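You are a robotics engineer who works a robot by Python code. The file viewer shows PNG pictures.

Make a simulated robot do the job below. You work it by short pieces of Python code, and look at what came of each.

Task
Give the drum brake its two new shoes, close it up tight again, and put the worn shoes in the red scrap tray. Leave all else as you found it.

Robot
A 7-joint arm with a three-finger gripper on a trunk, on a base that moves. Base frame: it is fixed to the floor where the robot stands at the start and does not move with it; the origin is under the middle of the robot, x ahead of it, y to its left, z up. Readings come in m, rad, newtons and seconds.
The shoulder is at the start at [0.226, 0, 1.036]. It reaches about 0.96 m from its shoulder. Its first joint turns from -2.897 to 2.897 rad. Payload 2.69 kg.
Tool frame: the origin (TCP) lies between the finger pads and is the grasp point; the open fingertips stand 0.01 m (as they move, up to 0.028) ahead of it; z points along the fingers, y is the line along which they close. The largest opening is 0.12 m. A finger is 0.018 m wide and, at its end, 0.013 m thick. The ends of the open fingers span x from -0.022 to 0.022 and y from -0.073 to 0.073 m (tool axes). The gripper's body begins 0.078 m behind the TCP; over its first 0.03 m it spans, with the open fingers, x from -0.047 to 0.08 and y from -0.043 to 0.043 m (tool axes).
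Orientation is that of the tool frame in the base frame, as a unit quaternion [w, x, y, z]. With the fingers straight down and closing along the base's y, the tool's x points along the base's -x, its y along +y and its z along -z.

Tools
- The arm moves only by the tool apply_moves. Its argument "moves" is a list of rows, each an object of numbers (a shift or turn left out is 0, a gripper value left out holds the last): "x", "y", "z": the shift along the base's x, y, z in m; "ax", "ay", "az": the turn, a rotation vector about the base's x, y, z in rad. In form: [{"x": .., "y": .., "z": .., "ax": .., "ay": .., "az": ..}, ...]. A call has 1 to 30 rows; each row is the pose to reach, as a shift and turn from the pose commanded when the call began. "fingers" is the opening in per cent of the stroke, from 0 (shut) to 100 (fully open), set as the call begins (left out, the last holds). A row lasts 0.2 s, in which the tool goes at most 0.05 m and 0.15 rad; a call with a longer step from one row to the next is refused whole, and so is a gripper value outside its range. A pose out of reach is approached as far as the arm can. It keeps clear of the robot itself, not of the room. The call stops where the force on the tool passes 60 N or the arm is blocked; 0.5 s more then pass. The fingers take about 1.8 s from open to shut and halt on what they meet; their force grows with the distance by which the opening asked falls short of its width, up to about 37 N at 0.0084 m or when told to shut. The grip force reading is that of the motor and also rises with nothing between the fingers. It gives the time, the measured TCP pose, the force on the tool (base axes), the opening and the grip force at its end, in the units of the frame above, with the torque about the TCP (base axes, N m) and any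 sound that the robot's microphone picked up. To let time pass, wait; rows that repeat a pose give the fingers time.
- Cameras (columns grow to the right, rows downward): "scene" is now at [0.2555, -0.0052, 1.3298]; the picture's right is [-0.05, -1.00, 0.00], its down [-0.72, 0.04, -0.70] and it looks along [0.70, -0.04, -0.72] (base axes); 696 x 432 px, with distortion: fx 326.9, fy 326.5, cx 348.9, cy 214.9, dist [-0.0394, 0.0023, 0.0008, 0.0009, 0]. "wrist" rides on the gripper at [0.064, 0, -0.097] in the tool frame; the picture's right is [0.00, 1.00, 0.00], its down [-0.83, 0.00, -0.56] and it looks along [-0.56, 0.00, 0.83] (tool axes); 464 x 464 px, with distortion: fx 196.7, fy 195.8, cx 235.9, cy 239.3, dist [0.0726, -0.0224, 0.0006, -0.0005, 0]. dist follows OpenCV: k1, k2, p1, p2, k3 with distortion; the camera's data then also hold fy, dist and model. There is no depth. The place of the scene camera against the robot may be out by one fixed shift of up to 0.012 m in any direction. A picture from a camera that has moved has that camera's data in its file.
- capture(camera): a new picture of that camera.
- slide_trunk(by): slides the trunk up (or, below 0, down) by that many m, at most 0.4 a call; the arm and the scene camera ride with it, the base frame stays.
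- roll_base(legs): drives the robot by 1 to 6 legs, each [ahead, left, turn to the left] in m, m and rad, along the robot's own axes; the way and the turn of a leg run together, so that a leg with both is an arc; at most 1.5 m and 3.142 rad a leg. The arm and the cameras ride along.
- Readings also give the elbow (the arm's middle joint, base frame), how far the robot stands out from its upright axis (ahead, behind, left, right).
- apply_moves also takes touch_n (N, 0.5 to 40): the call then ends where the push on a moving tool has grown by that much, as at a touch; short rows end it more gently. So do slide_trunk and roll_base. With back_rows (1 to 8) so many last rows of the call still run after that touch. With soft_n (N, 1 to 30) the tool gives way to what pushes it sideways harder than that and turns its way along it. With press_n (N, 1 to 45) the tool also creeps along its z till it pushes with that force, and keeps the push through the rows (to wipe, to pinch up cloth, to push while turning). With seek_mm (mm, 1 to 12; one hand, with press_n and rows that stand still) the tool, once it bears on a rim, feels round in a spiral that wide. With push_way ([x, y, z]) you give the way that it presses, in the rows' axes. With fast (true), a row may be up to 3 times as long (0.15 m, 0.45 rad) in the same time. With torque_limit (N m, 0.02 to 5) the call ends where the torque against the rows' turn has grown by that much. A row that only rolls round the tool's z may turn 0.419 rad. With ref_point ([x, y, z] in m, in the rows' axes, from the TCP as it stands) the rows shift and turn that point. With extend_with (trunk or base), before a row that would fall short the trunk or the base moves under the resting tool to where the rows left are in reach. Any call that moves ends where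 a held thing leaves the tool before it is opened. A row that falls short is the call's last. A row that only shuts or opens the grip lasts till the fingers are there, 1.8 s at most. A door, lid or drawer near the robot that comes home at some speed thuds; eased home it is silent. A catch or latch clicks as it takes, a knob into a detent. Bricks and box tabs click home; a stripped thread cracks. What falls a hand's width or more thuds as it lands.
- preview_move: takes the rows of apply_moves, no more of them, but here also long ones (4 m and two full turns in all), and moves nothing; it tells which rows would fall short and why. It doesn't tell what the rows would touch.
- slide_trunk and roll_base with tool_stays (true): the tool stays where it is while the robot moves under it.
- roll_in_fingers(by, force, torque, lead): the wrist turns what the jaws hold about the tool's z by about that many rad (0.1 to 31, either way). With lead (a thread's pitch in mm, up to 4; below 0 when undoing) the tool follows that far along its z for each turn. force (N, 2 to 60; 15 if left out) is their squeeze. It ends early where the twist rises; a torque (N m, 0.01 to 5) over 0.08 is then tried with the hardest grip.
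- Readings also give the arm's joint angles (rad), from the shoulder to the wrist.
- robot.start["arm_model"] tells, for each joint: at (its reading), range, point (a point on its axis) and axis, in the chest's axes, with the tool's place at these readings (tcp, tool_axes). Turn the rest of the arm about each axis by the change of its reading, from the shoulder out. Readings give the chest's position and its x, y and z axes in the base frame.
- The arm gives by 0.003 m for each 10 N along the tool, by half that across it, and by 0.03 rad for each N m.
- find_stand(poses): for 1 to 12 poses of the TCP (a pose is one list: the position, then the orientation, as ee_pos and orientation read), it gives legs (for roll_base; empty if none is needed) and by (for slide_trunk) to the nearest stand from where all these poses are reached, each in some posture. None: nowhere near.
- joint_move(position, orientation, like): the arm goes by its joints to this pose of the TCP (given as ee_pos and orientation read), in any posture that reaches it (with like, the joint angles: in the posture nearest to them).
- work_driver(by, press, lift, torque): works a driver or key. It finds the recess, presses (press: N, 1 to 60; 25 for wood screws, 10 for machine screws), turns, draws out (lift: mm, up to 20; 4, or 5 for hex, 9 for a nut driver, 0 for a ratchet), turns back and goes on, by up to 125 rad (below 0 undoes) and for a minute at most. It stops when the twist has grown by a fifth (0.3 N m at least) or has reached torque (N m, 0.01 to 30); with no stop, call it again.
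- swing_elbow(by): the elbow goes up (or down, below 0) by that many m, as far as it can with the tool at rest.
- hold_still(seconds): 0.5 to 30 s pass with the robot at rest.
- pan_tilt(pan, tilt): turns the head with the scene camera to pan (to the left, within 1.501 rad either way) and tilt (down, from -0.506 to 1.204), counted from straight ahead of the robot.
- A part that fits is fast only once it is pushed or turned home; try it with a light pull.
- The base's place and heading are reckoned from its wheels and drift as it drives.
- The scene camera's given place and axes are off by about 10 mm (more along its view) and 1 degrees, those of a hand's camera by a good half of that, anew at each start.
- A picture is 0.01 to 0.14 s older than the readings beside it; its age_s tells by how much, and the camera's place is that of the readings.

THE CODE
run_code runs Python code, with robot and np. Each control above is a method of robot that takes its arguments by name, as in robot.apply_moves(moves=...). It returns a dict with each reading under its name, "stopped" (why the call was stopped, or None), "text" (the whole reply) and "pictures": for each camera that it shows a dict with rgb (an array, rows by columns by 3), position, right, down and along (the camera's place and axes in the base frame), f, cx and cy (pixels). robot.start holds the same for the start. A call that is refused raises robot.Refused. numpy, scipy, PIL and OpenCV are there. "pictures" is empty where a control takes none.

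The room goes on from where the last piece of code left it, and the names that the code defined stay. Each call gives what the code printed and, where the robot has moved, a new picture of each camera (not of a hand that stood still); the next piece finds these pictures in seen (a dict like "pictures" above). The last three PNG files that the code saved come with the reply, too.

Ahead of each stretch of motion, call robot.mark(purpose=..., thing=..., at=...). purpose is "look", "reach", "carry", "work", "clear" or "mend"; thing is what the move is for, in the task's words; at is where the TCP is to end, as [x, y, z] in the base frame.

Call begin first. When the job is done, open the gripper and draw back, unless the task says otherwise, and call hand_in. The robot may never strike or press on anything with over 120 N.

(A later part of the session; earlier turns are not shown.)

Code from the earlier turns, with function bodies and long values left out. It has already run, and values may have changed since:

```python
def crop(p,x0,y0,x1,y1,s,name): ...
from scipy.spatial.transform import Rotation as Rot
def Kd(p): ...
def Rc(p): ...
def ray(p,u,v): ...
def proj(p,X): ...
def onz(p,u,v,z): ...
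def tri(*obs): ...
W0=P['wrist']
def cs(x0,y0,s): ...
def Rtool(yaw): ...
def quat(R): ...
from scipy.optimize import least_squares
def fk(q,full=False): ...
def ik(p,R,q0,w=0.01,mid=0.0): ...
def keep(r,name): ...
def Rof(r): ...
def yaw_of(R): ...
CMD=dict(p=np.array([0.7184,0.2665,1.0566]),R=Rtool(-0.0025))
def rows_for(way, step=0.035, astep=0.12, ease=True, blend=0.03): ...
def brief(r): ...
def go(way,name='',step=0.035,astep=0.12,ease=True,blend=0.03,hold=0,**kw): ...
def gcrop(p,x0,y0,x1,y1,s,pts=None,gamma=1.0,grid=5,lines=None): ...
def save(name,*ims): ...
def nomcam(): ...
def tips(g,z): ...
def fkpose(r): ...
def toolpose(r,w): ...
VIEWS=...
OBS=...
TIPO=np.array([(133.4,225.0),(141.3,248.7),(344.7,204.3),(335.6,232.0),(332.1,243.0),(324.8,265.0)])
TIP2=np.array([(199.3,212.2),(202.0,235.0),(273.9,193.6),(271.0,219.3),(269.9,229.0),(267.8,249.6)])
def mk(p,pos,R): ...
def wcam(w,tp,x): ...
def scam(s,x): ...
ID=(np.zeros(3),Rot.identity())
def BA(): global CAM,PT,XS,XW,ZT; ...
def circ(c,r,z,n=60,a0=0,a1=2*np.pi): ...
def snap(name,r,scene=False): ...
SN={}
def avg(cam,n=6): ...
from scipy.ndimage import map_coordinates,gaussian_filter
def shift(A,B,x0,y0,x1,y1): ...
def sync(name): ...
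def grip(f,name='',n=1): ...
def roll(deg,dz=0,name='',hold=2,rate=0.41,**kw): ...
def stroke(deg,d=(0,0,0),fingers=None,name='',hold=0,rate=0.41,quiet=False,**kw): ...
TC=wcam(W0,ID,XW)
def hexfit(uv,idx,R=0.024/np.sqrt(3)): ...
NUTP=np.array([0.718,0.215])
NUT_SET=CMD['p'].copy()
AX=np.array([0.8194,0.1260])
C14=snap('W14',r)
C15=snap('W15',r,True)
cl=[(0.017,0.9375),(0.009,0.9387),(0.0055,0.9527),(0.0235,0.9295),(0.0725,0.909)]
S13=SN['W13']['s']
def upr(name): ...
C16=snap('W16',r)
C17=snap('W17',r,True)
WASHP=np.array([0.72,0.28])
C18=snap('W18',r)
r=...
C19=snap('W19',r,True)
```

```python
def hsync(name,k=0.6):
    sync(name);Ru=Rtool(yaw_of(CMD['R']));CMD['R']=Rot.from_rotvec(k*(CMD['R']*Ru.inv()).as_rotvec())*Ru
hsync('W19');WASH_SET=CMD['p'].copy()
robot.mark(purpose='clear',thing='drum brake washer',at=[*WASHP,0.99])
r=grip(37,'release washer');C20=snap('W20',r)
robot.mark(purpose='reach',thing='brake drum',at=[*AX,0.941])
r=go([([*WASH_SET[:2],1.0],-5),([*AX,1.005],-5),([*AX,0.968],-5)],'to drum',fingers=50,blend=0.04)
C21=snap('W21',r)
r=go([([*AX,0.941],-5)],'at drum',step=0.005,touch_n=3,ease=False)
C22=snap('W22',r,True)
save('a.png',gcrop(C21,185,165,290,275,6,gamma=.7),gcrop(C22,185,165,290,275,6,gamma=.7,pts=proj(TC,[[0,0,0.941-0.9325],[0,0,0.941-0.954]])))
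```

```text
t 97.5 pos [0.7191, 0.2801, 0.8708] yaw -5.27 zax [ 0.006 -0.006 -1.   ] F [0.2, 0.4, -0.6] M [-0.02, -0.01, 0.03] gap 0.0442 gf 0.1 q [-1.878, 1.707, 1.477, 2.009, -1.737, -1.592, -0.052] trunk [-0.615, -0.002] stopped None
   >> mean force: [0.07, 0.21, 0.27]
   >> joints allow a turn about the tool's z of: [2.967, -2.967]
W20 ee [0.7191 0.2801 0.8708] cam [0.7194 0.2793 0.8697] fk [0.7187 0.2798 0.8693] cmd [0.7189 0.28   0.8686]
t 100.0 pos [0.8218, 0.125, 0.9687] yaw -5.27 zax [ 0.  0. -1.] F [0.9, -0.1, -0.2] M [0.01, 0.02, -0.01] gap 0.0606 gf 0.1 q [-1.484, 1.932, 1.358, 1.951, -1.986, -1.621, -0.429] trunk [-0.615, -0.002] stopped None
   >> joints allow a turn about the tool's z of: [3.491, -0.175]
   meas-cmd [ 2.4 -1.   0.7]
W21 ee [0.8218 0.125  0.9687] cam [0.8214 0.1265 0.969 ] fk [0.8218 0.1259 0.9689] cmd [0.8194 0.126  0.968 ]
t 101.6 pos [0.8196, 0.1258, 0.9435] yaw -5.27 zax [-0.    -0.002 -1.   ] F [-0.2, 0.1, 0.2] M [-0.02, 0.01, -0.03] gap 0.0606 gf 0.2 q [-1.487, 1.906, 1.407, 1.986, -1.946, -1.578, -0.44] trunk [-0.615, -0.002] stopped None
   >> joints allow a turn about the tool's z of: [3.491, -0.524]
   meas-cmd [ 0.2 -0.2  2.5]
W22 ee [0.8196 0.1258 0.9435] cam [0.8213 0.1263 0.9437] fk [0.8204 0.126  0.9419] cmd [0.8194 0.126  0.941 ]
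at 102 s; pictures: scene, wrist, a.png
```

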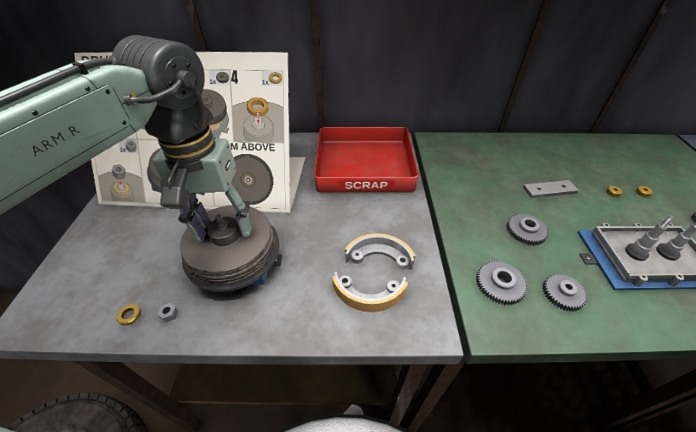

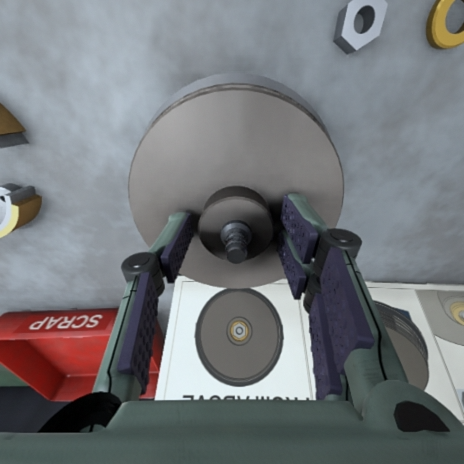

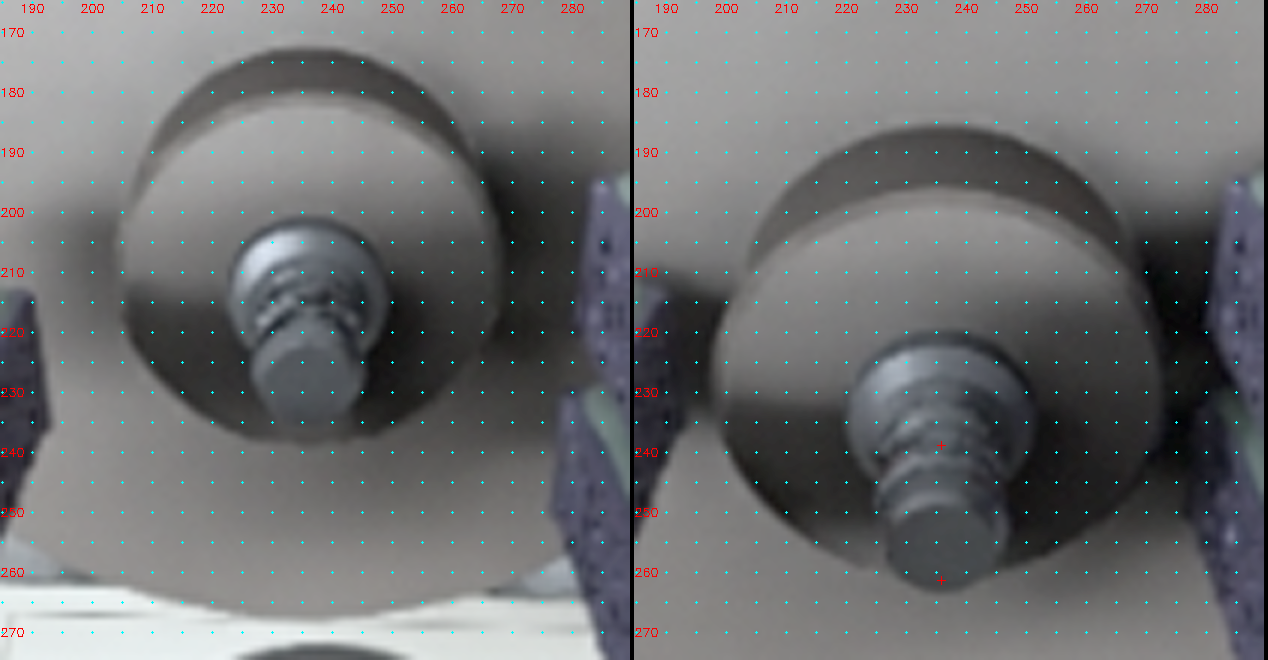

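```python
upr('W22')
r=go([(CMD['p']+[-0.0014,0,-0.002],CMD['R'])],'at drum2',fingers=44)
r=grip(25,'grip drum',2)
C23=snap('W23',r);DRUM_ON=CMD['p'].copy()
robot.mark(purpose='carry',thing='brake drum',at=[0.835,0.335,0.905])
r=go([(CMD['p']+[0,0,0.012],CMD['R'])],'lift drum',step=0.004,touch_n=25,hold=2)
C24=snap('W24',r,True)
save('a.png',gcrop(C23,185,165,290,275,6,gamma=.7),gcrop(C24,185,165,290,275,6,gamma=.7))
```

```text
t 102.3 pos [0.8189, 0.1258, 0.9419] yaw -5.27 zax [-0.    -0.002 -1.   ] F [0.0, -0.4, -0.4] M [0.0, -0.02, 0.0] gap 0.0526 gf 0.1 q [-1.491, 1.904, 1.408, 1.991, -1.943, -1.576, -0.443] trunk [-0.615, -0.002] stopped None
   >> joints allow a turn about the tool's z of: [3.491, -0.524]
   meas-cmd [-0.1367 -0.209   0.8683]
t 103.3 pos [0.8189, 0.1256, 0.942] yaw -5.39 zax [-0.    -0.002 -1.   ] F [-0.4, 0.2, 0.3] M [-0.01, 0.01, 0.0] gap 0.047 gf 37.1 q [-1.491, 1.904, 1.408, 1.991, -1.943, -1.576, -0.442] trunk [-0.615, -0.002] stopped None
   >> mean force: [-0.11, -0.21, 0.12]
   >> joints allow a turn about the tool's z of: [3.491, -0.524]
W23 ee [0.8189 0.1256 0.942 ] cam [0.82   0.1266 0.9408] fk [0.8193 0.1264 0.9405] cmd [0.819 0.126 0.941]
t 104.7 pos [0.8208, 0.1269, 0.9502] yaw -5.27 zax [-0.002 -0.002 -1.   ] F [-1.9, -1.3, -13.1] M [0.01, 0.04, 0.03] gap 0.047 gf 37.0 q [-1.491, 1.909, 1.391, 1.981, -1.955, -1.592, -0.438] trunk [-0.615, -0.002] stopped None
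   >> mean force: [-1.35, -1.24, -13.15]
   >> joints allow a turn about the tool's z of: [3.491, -0.349]
   meas-cmd [ 1.7633  0.891  -2.8317]
W24 ee [0.8208 0.1269 0.9502] cam [0.8198 0.1268 0.9481] fk [0.8197 0.1268 0.9482] cmd [0.819 0.126 0.953]
at 105 s; pictures: scene, wrist, a.png
```

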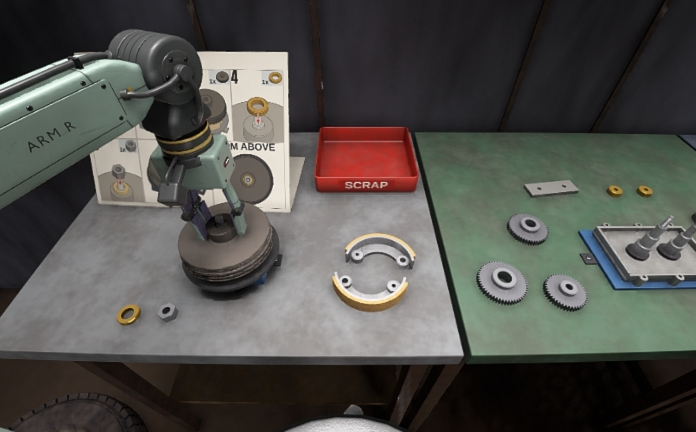

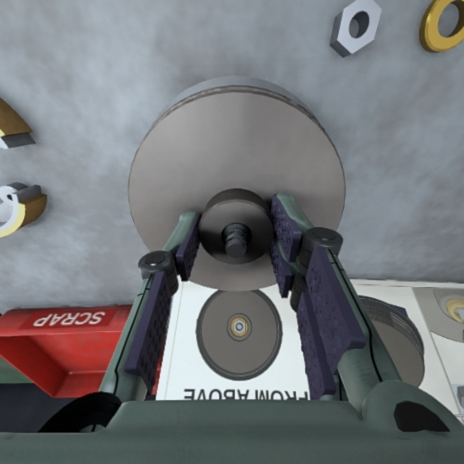

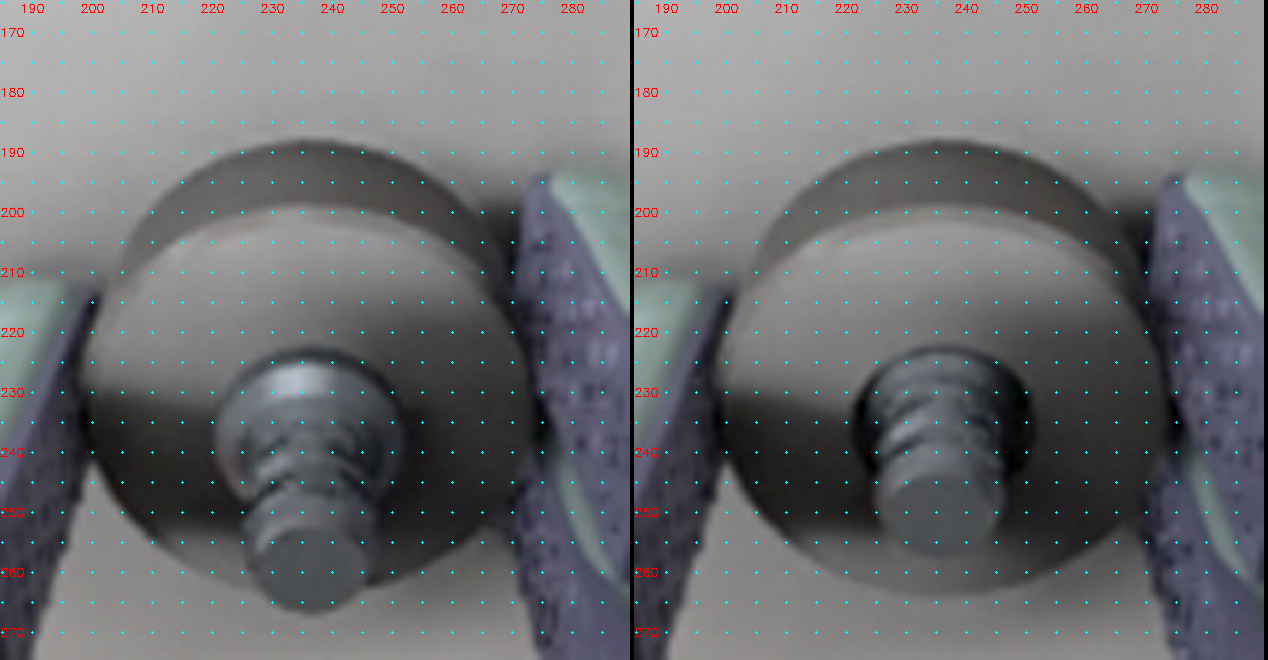

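```python
DRUMP=np.array([0.838,0.338])
p=CMD['p'].copy()
r=go([([p[0]-.0002,p[1]-.0002,0.995],CMD['R'])],'lift drum2',step=0.005,touch_n=12,ease=False)
C25=snap('W25',r,True)
if not r['stopped']:
    r=go([([p[0],p[1],1.05],CMD['R'])],'lift drum3',step=0.02)
    C26=snap('W26',r,True)
    save('b.png',gcrop(SN['W25']['s'],160,150,300,305,5,gamma=.7,grid=0),gcrop(SN['W26']['s'],160,150,300,305,5,gamma=.7,grid=0))
    save('a.png',gcrop(C25,185,165,290,275,6,gamma=.7),gcrop(C26,185,165,290,275,6,gamma=.7))
```

```text
t 107.7 pos [0.8193, 0.1256, 0.9957] yaw -5.27 zax [-0.    -0.002 -1.   ] F [-0.1, -0.4, -12.1] M [0.01, -0.01, 0.03] gap 0.047 gf 37.2 q [-1.491, 1.965, 1.314, 1.923, -2.033, -1.656, -0.417] trunk [-0.615, -0.002] stopped None
   >> joints allow a turn about the tool's z of: [3.491, 0.0]
   meas-cmd [ 0.4633 -0.209   0.7   ]
W25 ee [0.8193 0.1256 0.9957] cam [0.82   0.1259 0.9973] fk [0.8195 0.1265 0.9945] cmd [0.8188 0.1258 0.995 ]
t 109.0 pos [0.819, 0.1252, 1.0509] yaw -5.27 zax [-0.    -0.002 -1.   ] F [-0.2, 0.1, -12.6] M [-0.01, -0.04, 0.01] gap 0.047 gf 36.0 q [-1.459, 1.972, 1.199, 1.829, -2.068, -1.796, -0.419] trunk [-0.615, -0.002] stopped None
   >> joints allow a turn about the tool's z of: [3.491, 0.0]
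   meas-cmd [-0.0367 -0.809   0.9   ]
W26 ee [0.819  0.1252 1.0509] cam [0.8196 0.1265 1.0506] fk [0.8189 0.127  1.0499] cmd [0.819 0.126 1.05 ]
at 109 s; pictures: scene, wrist, b.png, a.png
```

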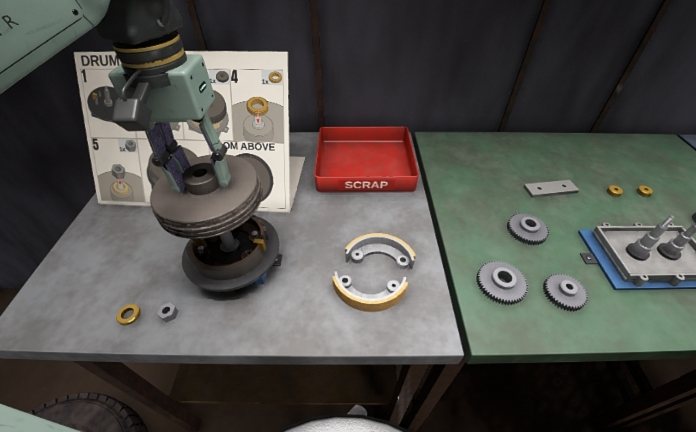

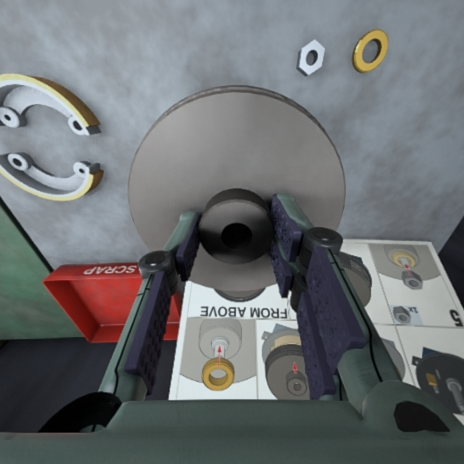

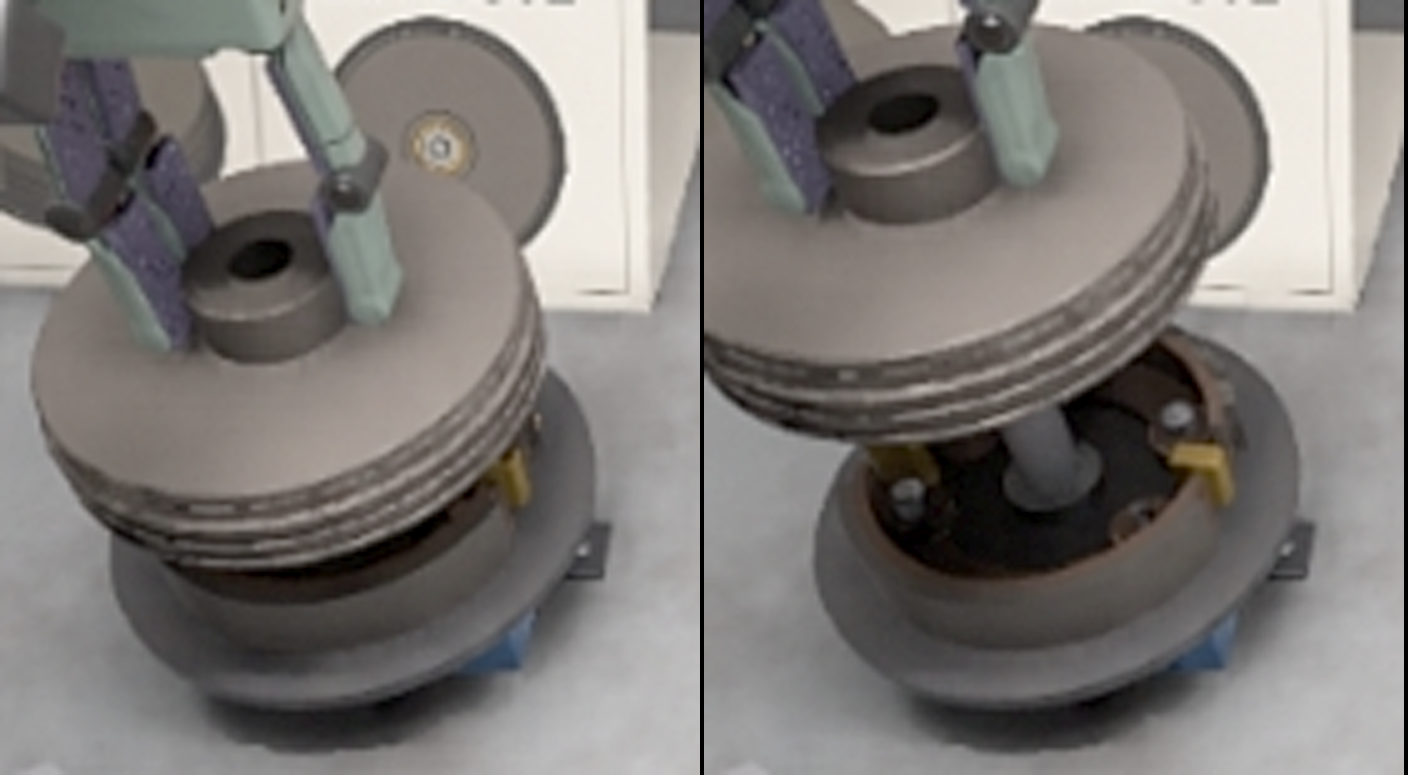

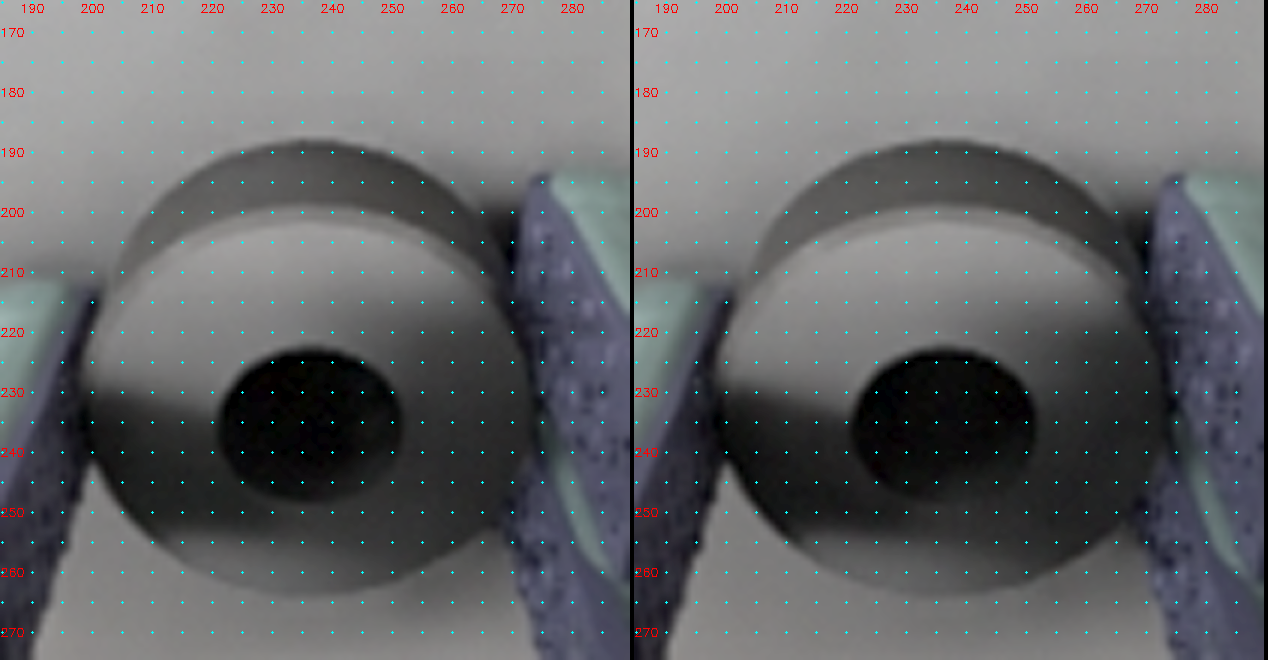

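```python
r=go([([*DRUMP,1.05],-5.2),([*DRUMP,0.925],-5.2)],'carry drum',step=0.028,blend=0.06)
r=go([([*DRUMP,0.895],-5.2)],'set drum',step=0.003,touch_n=10,ease=False)
C27=snap('W27',r,True)
S27=scam(avg('scene'),XS)
save('b.png',gcrop(S27,175,195,290,300,10,gamma=.7))
```

```text
t 112.0 pos [0.8387, 0.3371, 0.9275] yaw -5.27 zax [-0.    -0.002 -1.   ] F [0.4, -0.6, -12.5] M [0.0, -0.01, 0.04] gap 0.047 gf 36.4 q [-1.524, 1.738, 1.433, 1.487, -1.731, -1.717, 0.101] trunk [-0.615, -0.002] stopped None
   >> joints allow a turn about the tool's z of: [2.793, -3.142]
   meas-cmd [ 0.7 -0.9  2.5]
t 114.6 pos [0.8374, 0.3389, 0.9023] yaw -5.27 zax [-0.002 -0.002 -1.   ] F [-0.7, -0.5, -12.0] M [0.05, -0.06, 0.01] gap 0.047 gf 36.3 q [-1.529, 1.705, 1.456, 1.503, -1.702, -1.695, 0.096] trunk [-0.616, -0.003] stopped stopped in row 10: the force on the tool changed by as much as was asked; the commanded pose now lies on the row's line, as far along as the tool got
   >> joints allow a turn about the tool's z of: [2.793, -3.142]
   >> stopped in row 10: the force on the tool changed by as much as was asked; the commanded pose now lies on the row's line, as far along as the tool got
   meas-cmd [0. 0. 0.]
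W27 ee [0.8374 0.3389 0.9023] cam [0.8381 0.3387 0.9035] fk [0.8365 0.3395 0.9032] cmd [0.8374 0.3389 0.9023]
at 115 s; pictures: scene, wrist, b.png
```

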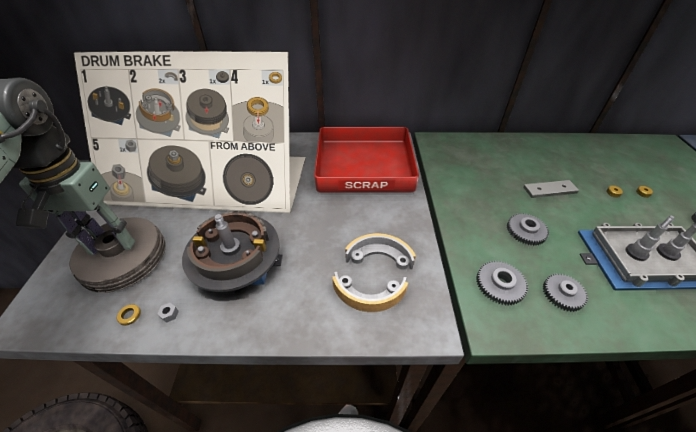

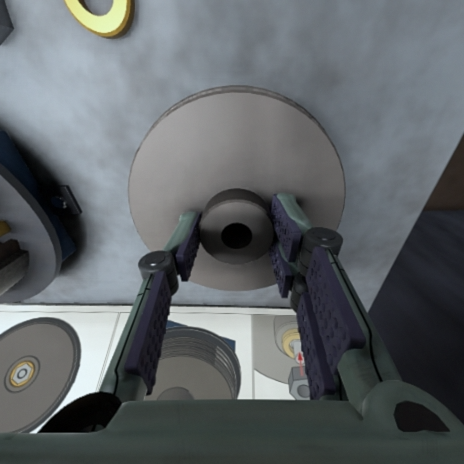

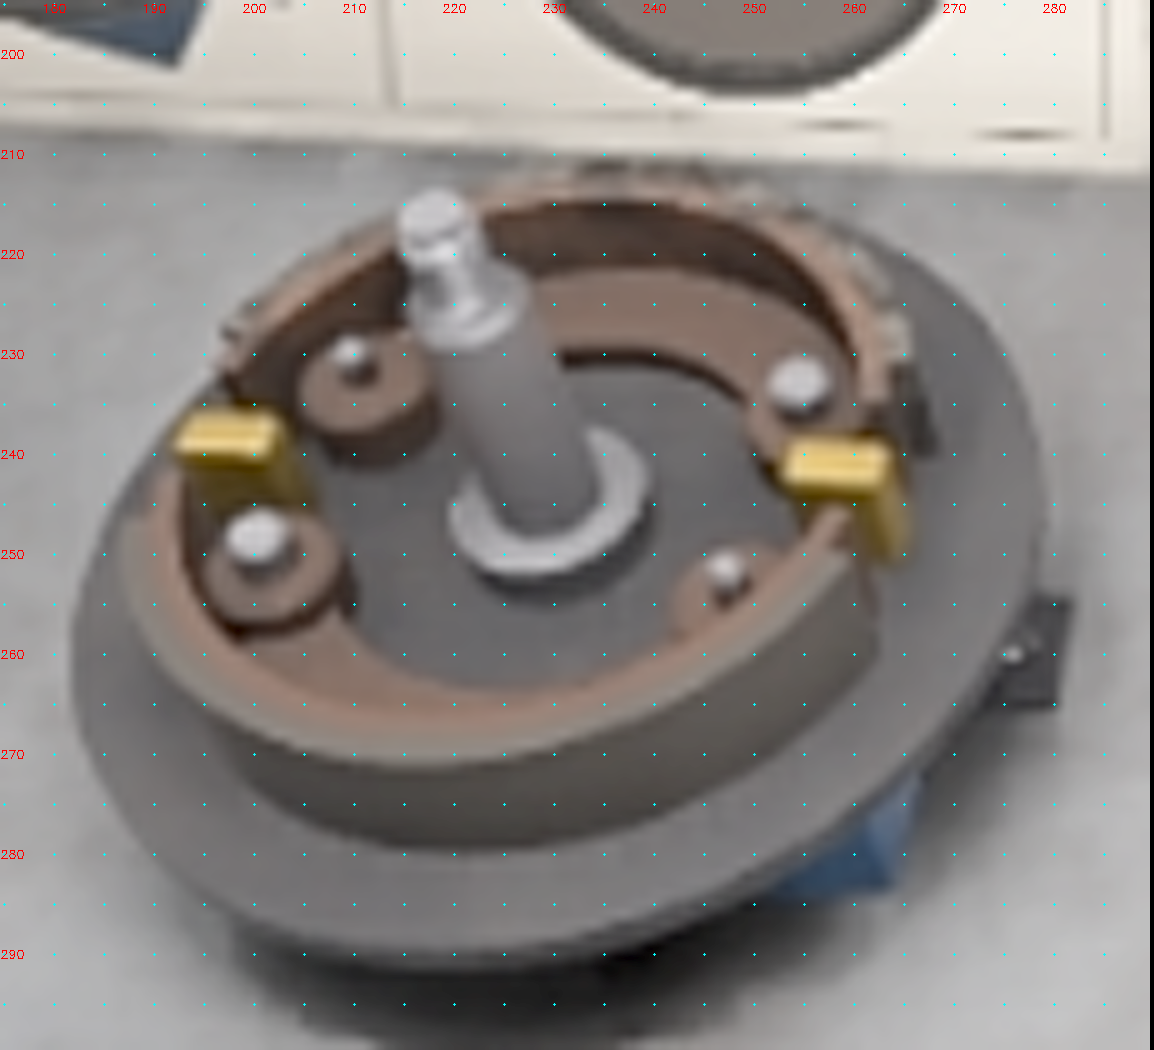

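```python
upr('W27');DRUM_SET=CMD['p'].copy()
robot.mark(purpose='clear',thing='brake drum',at=[*DRUMP,0.99])
r=grip(50,'release drum');C28=snap('W28',r)
robot.mark(purpose='reach',thing='near worn shoe',at=[0.76,0.131,0.92])
r=go([([*DRUM_SET[:2],0.955],-5.2)],'up',step=0.03,ease=False)
r=go([([0.83,0.32,0.995],-15),([0.765,0.15,0.998],-88),([0.761,0.131,0.98],-95)],'to near shoe',fingers=22,astep=0.145)
C29=snap('W29',r,True)
save('a.png',gcrop(C29,200,80,400,280,6,gamma=.6))
```

```text
t 116.3 pos [0.8382, 0.3368, 0.9048] yaw -5.27 zax [-0.002 -0.002 -1.   ] F [0.1, 0.8, -0.1] M [0.01, -0.03, 0.0] gap 0.0599 gf 0.1 q [-1.525, 1.705, 1.454, 1.501, -1.702, -1.696, 0.096] trunk [-0.616, -0.003] stopped None
   >> mean force: [0.0, 0.02, -1.22]
   >> joints allow a turn about the tool's z of: [2.793, -3.142]
W28 ee [0.8382 0.3368 0.9048] cam [0.839  0.3373 0.9038] fk [0.8392 0.3363 0.9041] cmd [0.8373 0.339  0.903 ]
t 117.1 pos [0.8377, 0.337, 0.9567] yaw -5.27 zax [-0.    -0.002 -1.   ] F [-0.3, -0.3, -0.1] M [0.0, 0.0, 0.04] gap 0.0599 gf 0.0 q [-1.51, 1.775, 1.4, 1.45, -1.759, -1.763, 0.112] trunk [-0.616, -0.003] stopped None
   >> joints allow a turn about the tool's z of: [2.793, -3.142]
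   meas-cmd [ 0.3541 -2.0292  1.7   ]
t 119.9 pos [0.7608, 0.1298, 0.9829] yaw -95.11 zax [-0.    -0.003 -1.   ] F [-0.8, 0.3, 0.1] M [-0.02, -0.02, 0.01] gap 0.0267 gf 0.1 q [-1.607, 1.799, 1.189, 2.103, -1.97, -1.768, 1.075] trunk [-0.616, -0.003] stopped None
   >> joints allow a turn about the tool's z of: [1.92, -0.873]
   meas-cmd [-0.2 -1.2  2.9]
W29 ee [0.7608 0.1298 0.9829] cam [0.7631 0.1294 0.9815] fk [0.7621 0.1284 0.9815] cmd [0.761 0.131 0.98 ]
at 120 s; pictures: scene, wrist, a.png
```

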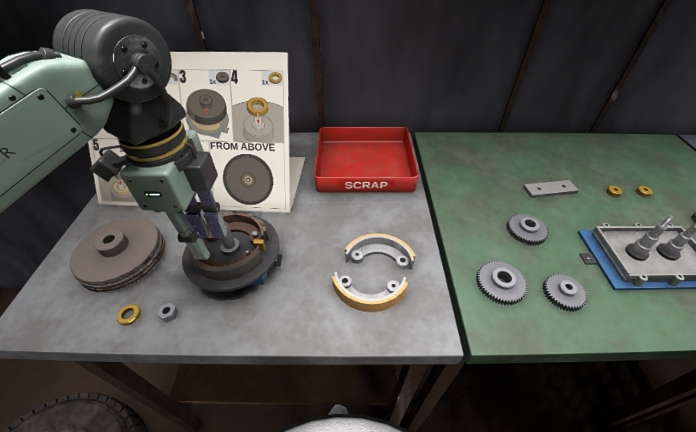

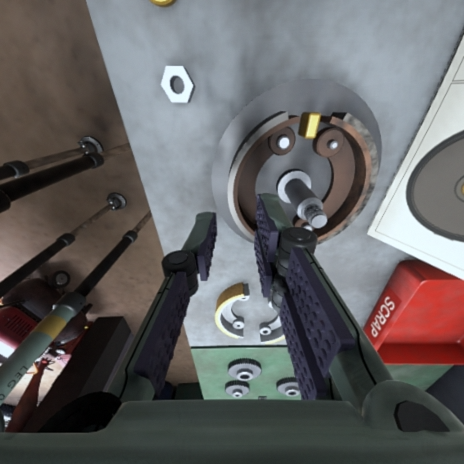

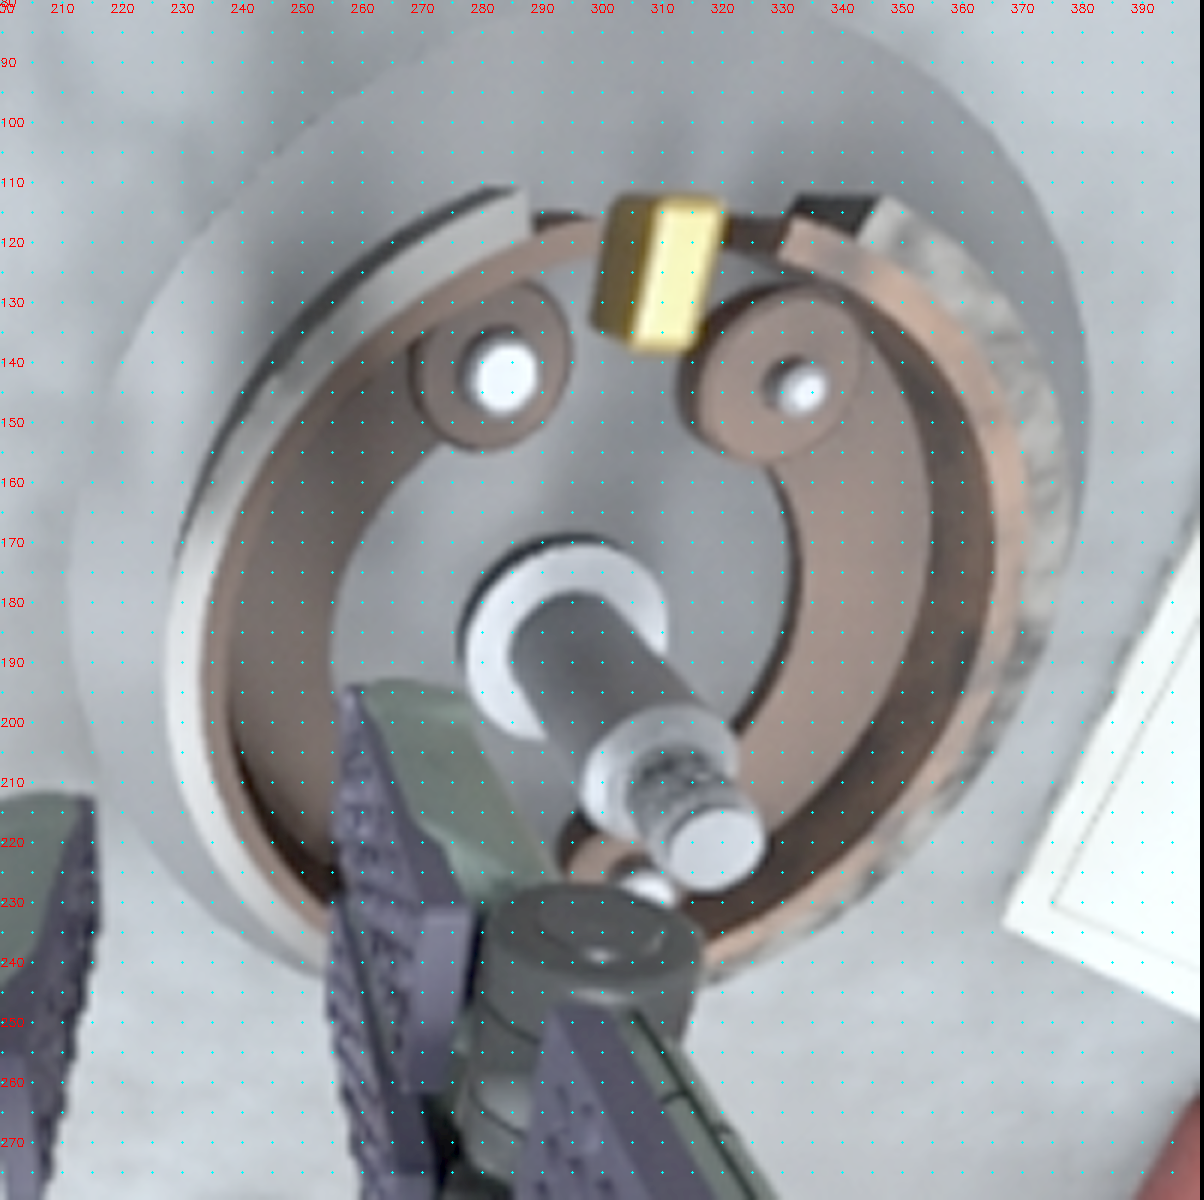

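```python
C29=wcam(avg('wrist'),SN['W29']['tp'],XW)
def blob(p,u,v,rad,sign=1,frac=0.5):
    im=p['rgb'].astype(float).mean(2)*sign;S=8
    for it in range(2):
        g=np.arange(-rad,rad+1e-6,1/S);X,Y=np.meshgrid(u+g,v+g);Z=map_coordinates(im,[Y,X],order=3)
        D=np.hypot(X-u,Y-v);hi=Z[D<rad*.35].max();lo=np.median(Z[(D>rad*.8)&(D<rad)])
        from scipy.ndimage import label
        L,_=label((Z>lo+frac*(hi-lo))&(D<rad));k=L[np.unravel_index(np.argmax(np.where(D<rad*.35,Z,-1e9)),Z.shape)];m=L==k
        u,v=X[m].mean(),Y[m].mean()
    return round(u,2),round(v,2),round(2*np.sqrt(m.sum()/S/S/np.pi),2)
for q in [(283.8,142.4,9),(333.7,144.5,6.5),(318.8,220.7,10)]: print(blob(C29,*q))
for q in [(200,248,4.5),(209.6,229.6,3),(254.5,232.5,4.5),(247.1,251.3,3)]: print(blob(S27,*q))
save('a.png',gcrop(C26,0,65,110,210,7),gcrop(C26,290,25,395,80,5))
save('b.png',gcrop(C29,210,275,295,350,9),gcrop(C29,155,60,200,110,9))
save('c.png',gcrop(C29,262,105,352,165,14,gamma=.7))
```

```text
(np.float64(283.89), np.float64(142.52), np.float64(10.47))
(np.float64(333.98), np.float64(144.95), np.float64(5.57))
(np.float64(318.88), np.float64(220.93), np.float64(13.9))
(np.float64(200.18), np.float64(248.05), np.float64(4.97))
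(np.float64(209.37), np.float64(229.69), np.float64(2.67))
(np.float64(254.29), np.float64(232.53), np.float64(4.73))
(np.float64(247.0), np.float64(251.12), np.float64(2.65))
at 120 s; pictures: a.png, b.png, c.png
```

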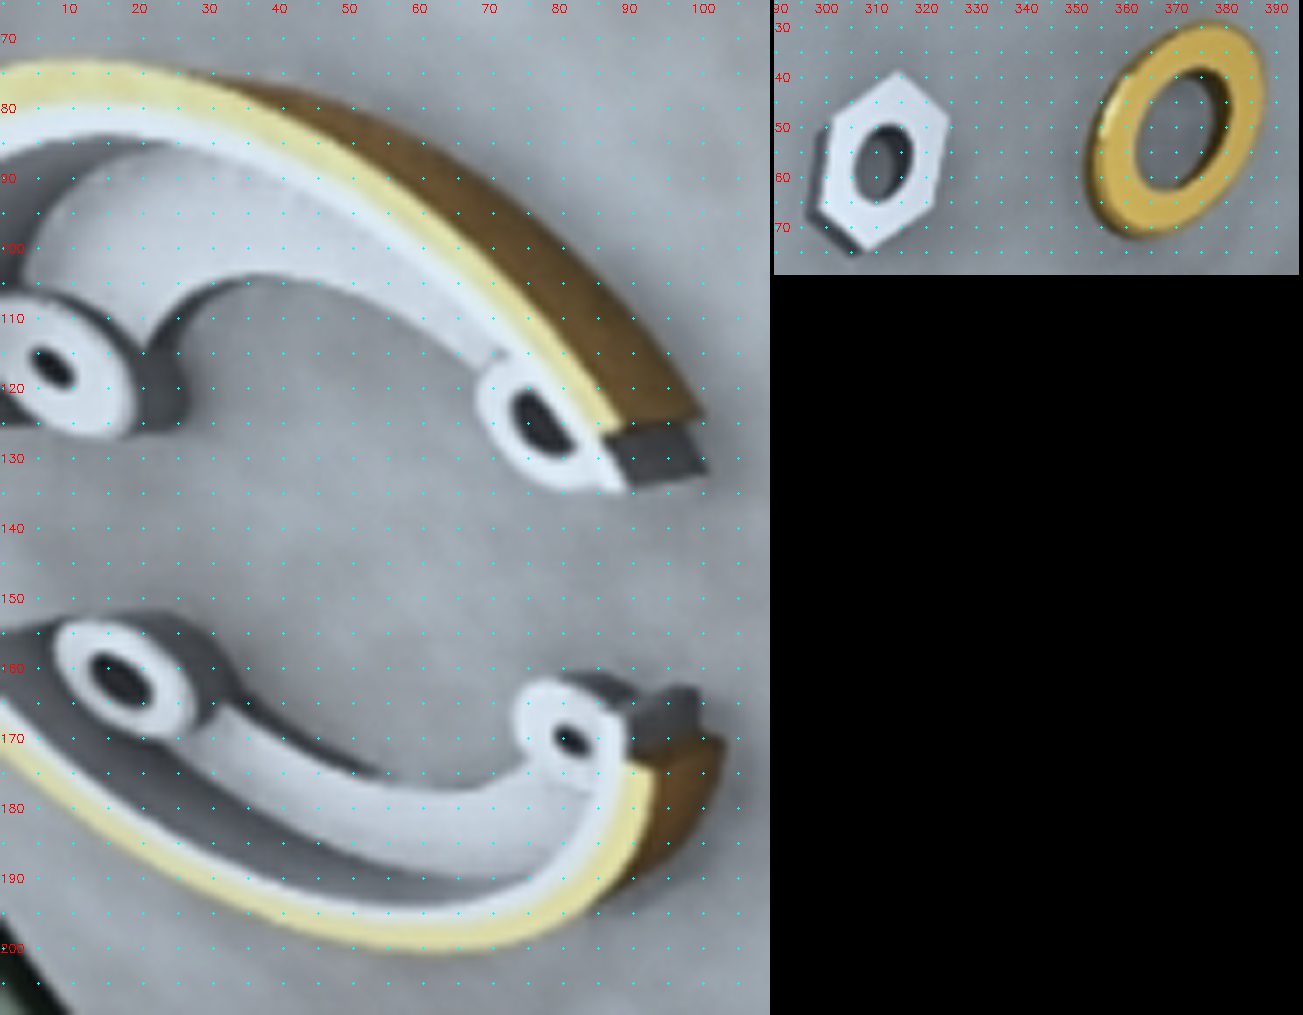

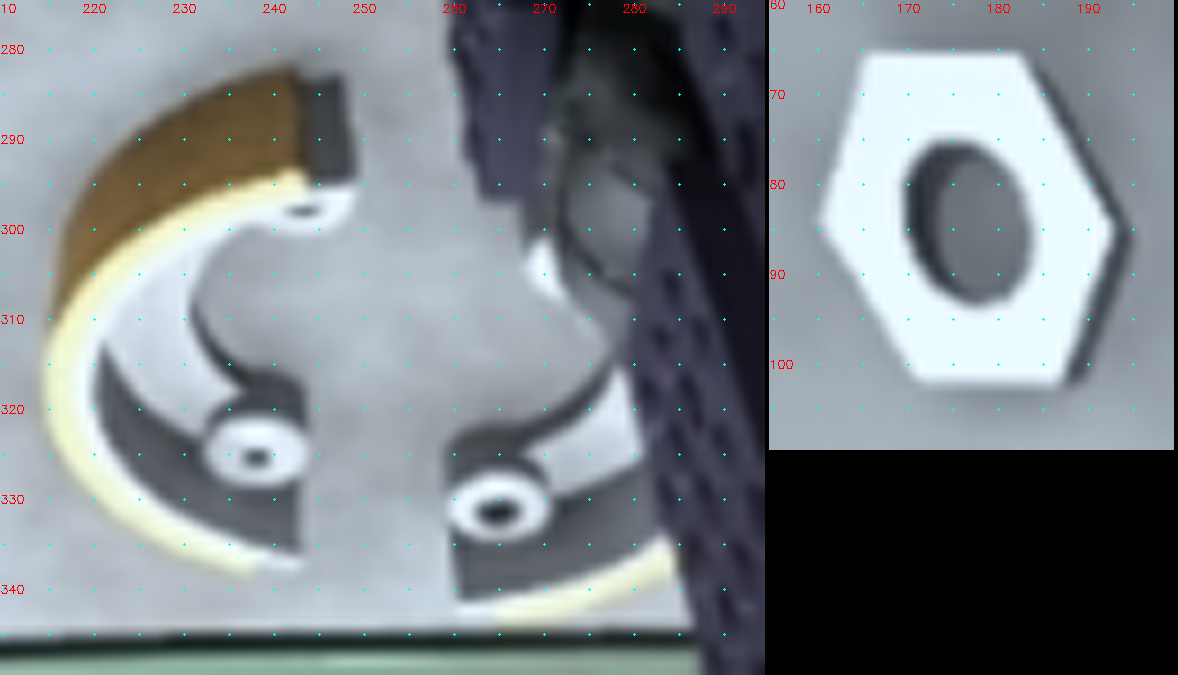

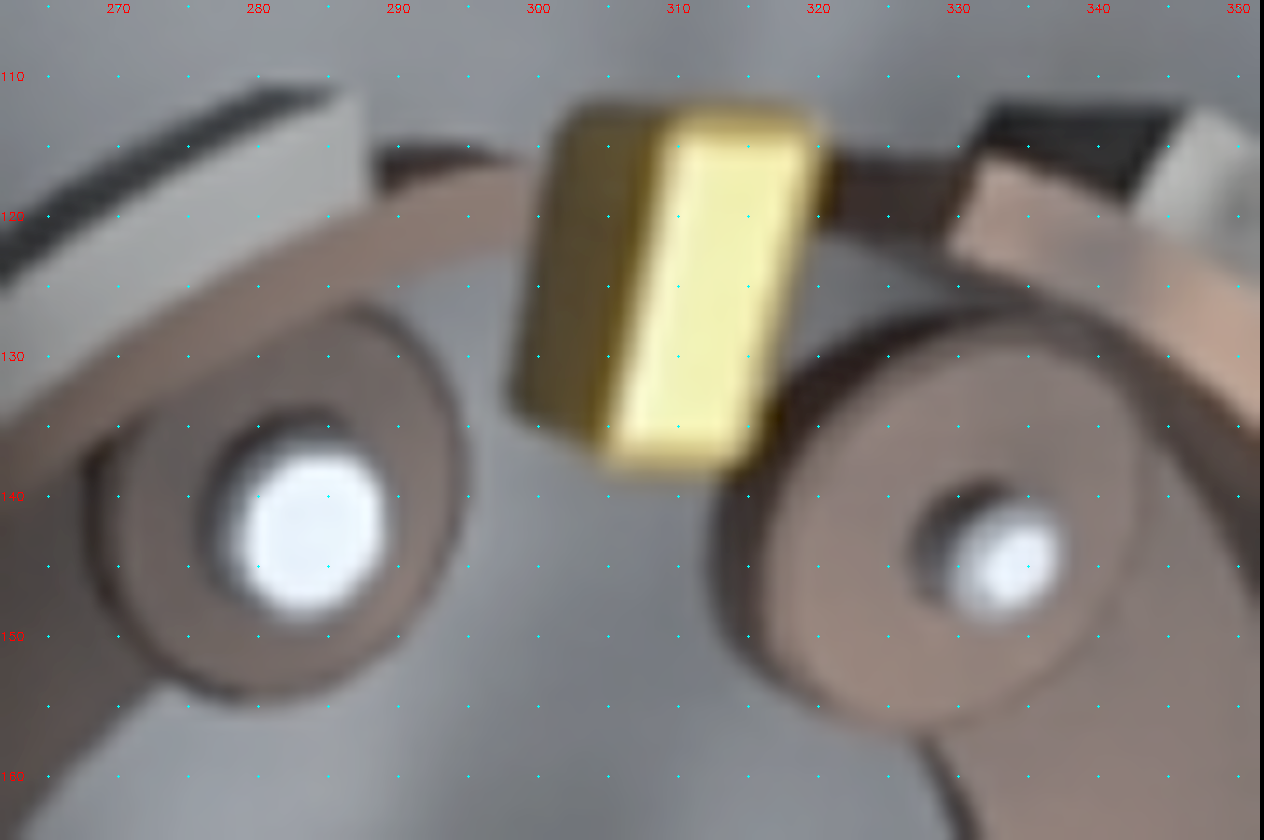

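```python
def BA(verbose=True):
    global XW,XS,PT,CAM,TPS,TC
    wn=list(VIEWS);pn=[n for n in OBS if len(OBS[n])>1]
    def cams(x):
        C={};TP={}
        for k,(p,tp,st) in VIEWS.items():
            e=x[20+6*wn.index(k):][:6]
            if k[0]=='W':
                TP[k]=(tp[0]+e[:3],Rot.from_rotvec(e[3:])*tp[1]);cc=wcam(p,TP[k],x[:6])
            else: cc=scam(p,x[6:12]+e)
            if st==0:
                Rz=Rot.from_euler('z',x[14]).as_matrix();cc=mk(cc,Rz@cc['position']+[x[12],x[13],0],Rz@Rc(cc))
            C[k]=cc
        return C,TP
    def f(x):
        C,TP=cams(x);X=x[20+6*len(wn):].reshape(-1,3);res=[x[:3]/.004,x[3:6]/.008,x[6:9]/.01,x[9:12]/.015,x[12:14]/.004,[x[14]/.006],[(x[15]-.01)/.0004,(x[16]-.0275)/.0005,x[17]/.001,x[18],x[19]]]
        e=x[20:20+6*len(wn)].reshape(-1,6);res+=[(e[:,:3]/.0006).ravel(),(e[:,3:]/.0015).ravel()]
        for k in C:
            ii=[i for i,n in enumerate(pn) if k in OBS[n]]
            if ii: res.append(((proj(C[k],X[ii])-np.array([OBS[pn[i]][k] for i in ii]))/.3).ravel())
        T=wcam(W0,ID,x[:6])
        res+=[((proj(T,tips(.12+x[17],x[15]))-TIPO)/.5).ravel(),((proj(T,tips(.0482+x[17],x[16]))-TIP2)/.5).ravel()]
        return np.concatenate(res)
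    x0=np.zeros(20+6*len(wn));x0[:6]=XW;x0[6:12]=XS;x0[15]=.01;x0[16]=.027;C,_=cams(x0)
    x0=np.r_[x0,np.concatenate([tri(*[(C[k],*uv) for k,uv in OBS[n].items()])[0] for n in pn])]
    s=least_squares(f,x0,x_scale=.001,loss='soft_l1',f_scale=2,max_nfev=12);x=s.x;sd=np.sqrt(np.diag(np.linalg.inv(s.jac.T@s.jac)))
    XW=x[:6];XS=x[6:12];CAM,TPS=cams(x);PT=dict(zip(pn,x[20+6*len(wn):].reshape(-1,3)));TC=wcam(W0,ID,XW)
    print('cost',2*s.cost,len(s.fun)-len(x),'XW',XW,sd[:6],'XS',XS,'tips',x[15:18])
    if verbose:
        for k,e in zip(wn,x[20:20+6*len(wn)].reshape(-1,6)): print(k,e)
        for i,n in enumerate(pn): print(n,PT[n],sd[20+6*len(wn)+3*i:][:3],'maxres %.1f'%max(np.abs(proj(CAM[k],PT[n])[0]-uv).max() for k,uv in OBS[n].items()))
def addview(n): VIEWS[n]=(SN[n]['w'],SN[n]['tp'],1)
def unscam(s):
    R0=Rc(s)@Rot.from_rotvec(-XS[3:6]).as_matrix();return mk(s,s['position']-R0@XS[:3],R0)
for n in ('W26','W29','W21','W15','W12'): addview(n)
VIEWS['S27']=(unscam(S27),None,1)
def auto(n,k,rad,sign,uv=None):
    cam=wcam(VIEWS[k][0],VIEWS[k][1],XW) if k[0]=='W' else scam(VIEWS[k][0],XS)
    uv=proj(cam,PT[n])[0] if uv is None else uv
    q=blob(cam,*uv,rad,sign);OBS.setdefault(n,{})[k]=q[:2];print(n,k,np.round(uv,1),np.array(q))
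OBS['hNs'].update(W26=(7.6,117.1),W29=(238,325.3));OBS['hFb'].update(W26=(17.3,161.8),W29=(264.8,331.3));OBS['hFs'].update(W26=(81.8,170.3))
for n,rad in [('hNs',3.5),('hFs',3.5),('hNb',4.3),('hFb',4.3)]: auto(n,'S27',rad,-1)
OBS['stud']=dict(W29=(318.9,220.9),S27=(217.6,215.8),W21=(236.4,229.3),W15=(235.8,218.0))
OBS['pNb']=dict(W29=(283.89,142.52),S27=(200.18,248.0));OBS['pFs']=dict(W29=(334,144.9),S27=(209.37,229.65))
OBS['nutT']=dict(W26=(311.5,57.2),W29=(176.7,84.4));auto('nutT','S27',4.5,-1,(168.3,310));auto('nutT','W15',15,-1,(333,42))
OBS['cbr']['W29']=(366.5,233.7)
OBS['fa']['W12']=(52.3,91.6);auto('fa','W15',3,1);auto('fa','W21',3,1);auto('fa','W12',5,1,(52.3,91.6))
BA()
```

```text
hNs S27 [393.2 285.1] [393.33 285.12   3.32]
hFs S27 [356.8 254. ] [356.86 253.95   2.89]
hNb S27 [344.7 280.1] [344.68 280.1    5.48]
hFb S27 [402.4 259.4] [402.55 259.63   5.06]
nutT S27 [168.3 310. ] [165.92 309.81   6.8 ]
nutT W15 [333  42] [333.07  41.77  17.6 ]
fa W15 [238.7 300.6] [238.39 300.81   3.44]
fa W21 [239.  311.1] [238.77 310.28   3.79]
fa W12 [52.3 91.6] [51.81 91.58  7.99]
cost 67.6949107664689 129 XW [ 0.0033  0.0004  0.004  -0.0006  0.0048  0.0008] [0.0003 0.0003 0.0005 0.0016 0.0016 0.0022] XS [ 0.0008  0.0125  0.0105 -0.0013 -0.0014  0.0026] tips [0.01   0.0274 0.0004]
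W0 [ 0.0002  0.0001  0.0001  0.0025 -0.0001 -0.0003]
W1 [ 0.0002  0.0001 -0.0004  0.     -0.0006  0.0011]
W2 [-0.0006 -0.0005  0.0002 -0.0014  0.0002 -0.0013]
S0 [ 0.0001 -0.0001 -0.0002 -0.0002 -0.0002 -0.0004]
S1 [-0.      0.0001  0.0001  0.0001  0.0001  0.0003]
W3 [-0.0001  0.0005 -0.0002  0.0001  0.0001 -0.0001]
W26 [-0.0001 -0.0004  0.0003 -0.001   0.0001 -0.0002]
W29 [ 0.      0.0001 -0.0005 -0.0001 -0.0001  0.0011]
W21 [ 0.0001  0.      0.0004  0.0001 -0.0008  0.0003]
W15 [0.0002 0.0005 0.0001 0.0001 0.0013 0.0001]
W12 [ 0.0001 -0.0003 -0.     -0.0002  0.     -0.0003]
S27 [-0.      0.      0.0002  0.0001  0.      0.0002]
nut [0.8203 0.1264 0.951 ] [0.0006 0.0004 0.001 ] maxres 0.4
fa [0.9737 0.1165 0.899 ] [0.001  0.0005 0.0011] maxres 0.5
n5 [1.0144 0.3909 0.9091] [0.0016 0.0012 0.0013] maxres 0.4
n5i [1.0361 0.3521 0.9548] [0.0016 0.0012 0.0011] maxres 0.2
red5 [1.0008 0.3925 0.8848] [0.0015 0.0012 0.0013] maxres 0.3
n6 [1.016  0.2639 0.939 ] [0.0017 0.0008 0.0012] maxres 0.4
tFL [0.6707 0.5033 0.8375] [0.001  0.0017 0.0018] maxres 0.2
tFR [ 0.6308 -0.2349  0.8327] [0.0017 0.002  0.0029] maxres 0.3
hFs [ 0.8104 -0.0911  0.8522] [0.0007 0.0011 0.0013] maxres 0.1
hNb [ 0.7562 -0.067   0.8542] [0.0019 0.001  0.0027] maxres 0.0
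hNs [ 0.7433 -0.146   0.8522] [0.0008 0.0013 0.0013] maxres 0.1
hFb [ 0.7934 -0.1697  0.8522] [0.0009 0.0014 0.0013] maxres 0.2
trayFR [ 0.9847 -0.2319  0.8812] [0.0016 0.0019 0.0015] maxres 0.4
ctr [1.0756 0.0169 1.1052] [0.0078 0.0012 0.0026] maxres 0.1
ctl [1.1352 0.4356 1.1034] [0.0056 0.0037 0.0019] maxres 0.2
cbr [0.9327 0.0366 0.8418] [0.0011 0.0008 0.0015] maxres 0.6
nc_t [0.8057 0.1274 0.9515] [0.0006 0.0004 0.0013] maxres 0.1
nc_b [0.8055 0.1274 0.9388] [0.0006 0.0004 0.0013] maxres 0.2
nc_f [0.8348 0.1255 0.9498] [0.001  0.0004 0.0014] maxres 0.2
stud [0.8193 0.1264 0.9531] [0.0005 0.0003 0.001 ] maxres 0.3
pNb [0.8048 0.1688 0.8949] [0.0005 0.0004 0.0013] maxres 0.0
pFs [0.8451 0.1631 0.8951] [0.0007 0.0004 0.0014] maxres 0.2
nutT [0.7181 0.2151 0.852 ] [0.0005 0.0006 0.0014] maxres 0.1
at 120 s; pictures: none, as the robot has not moved
```

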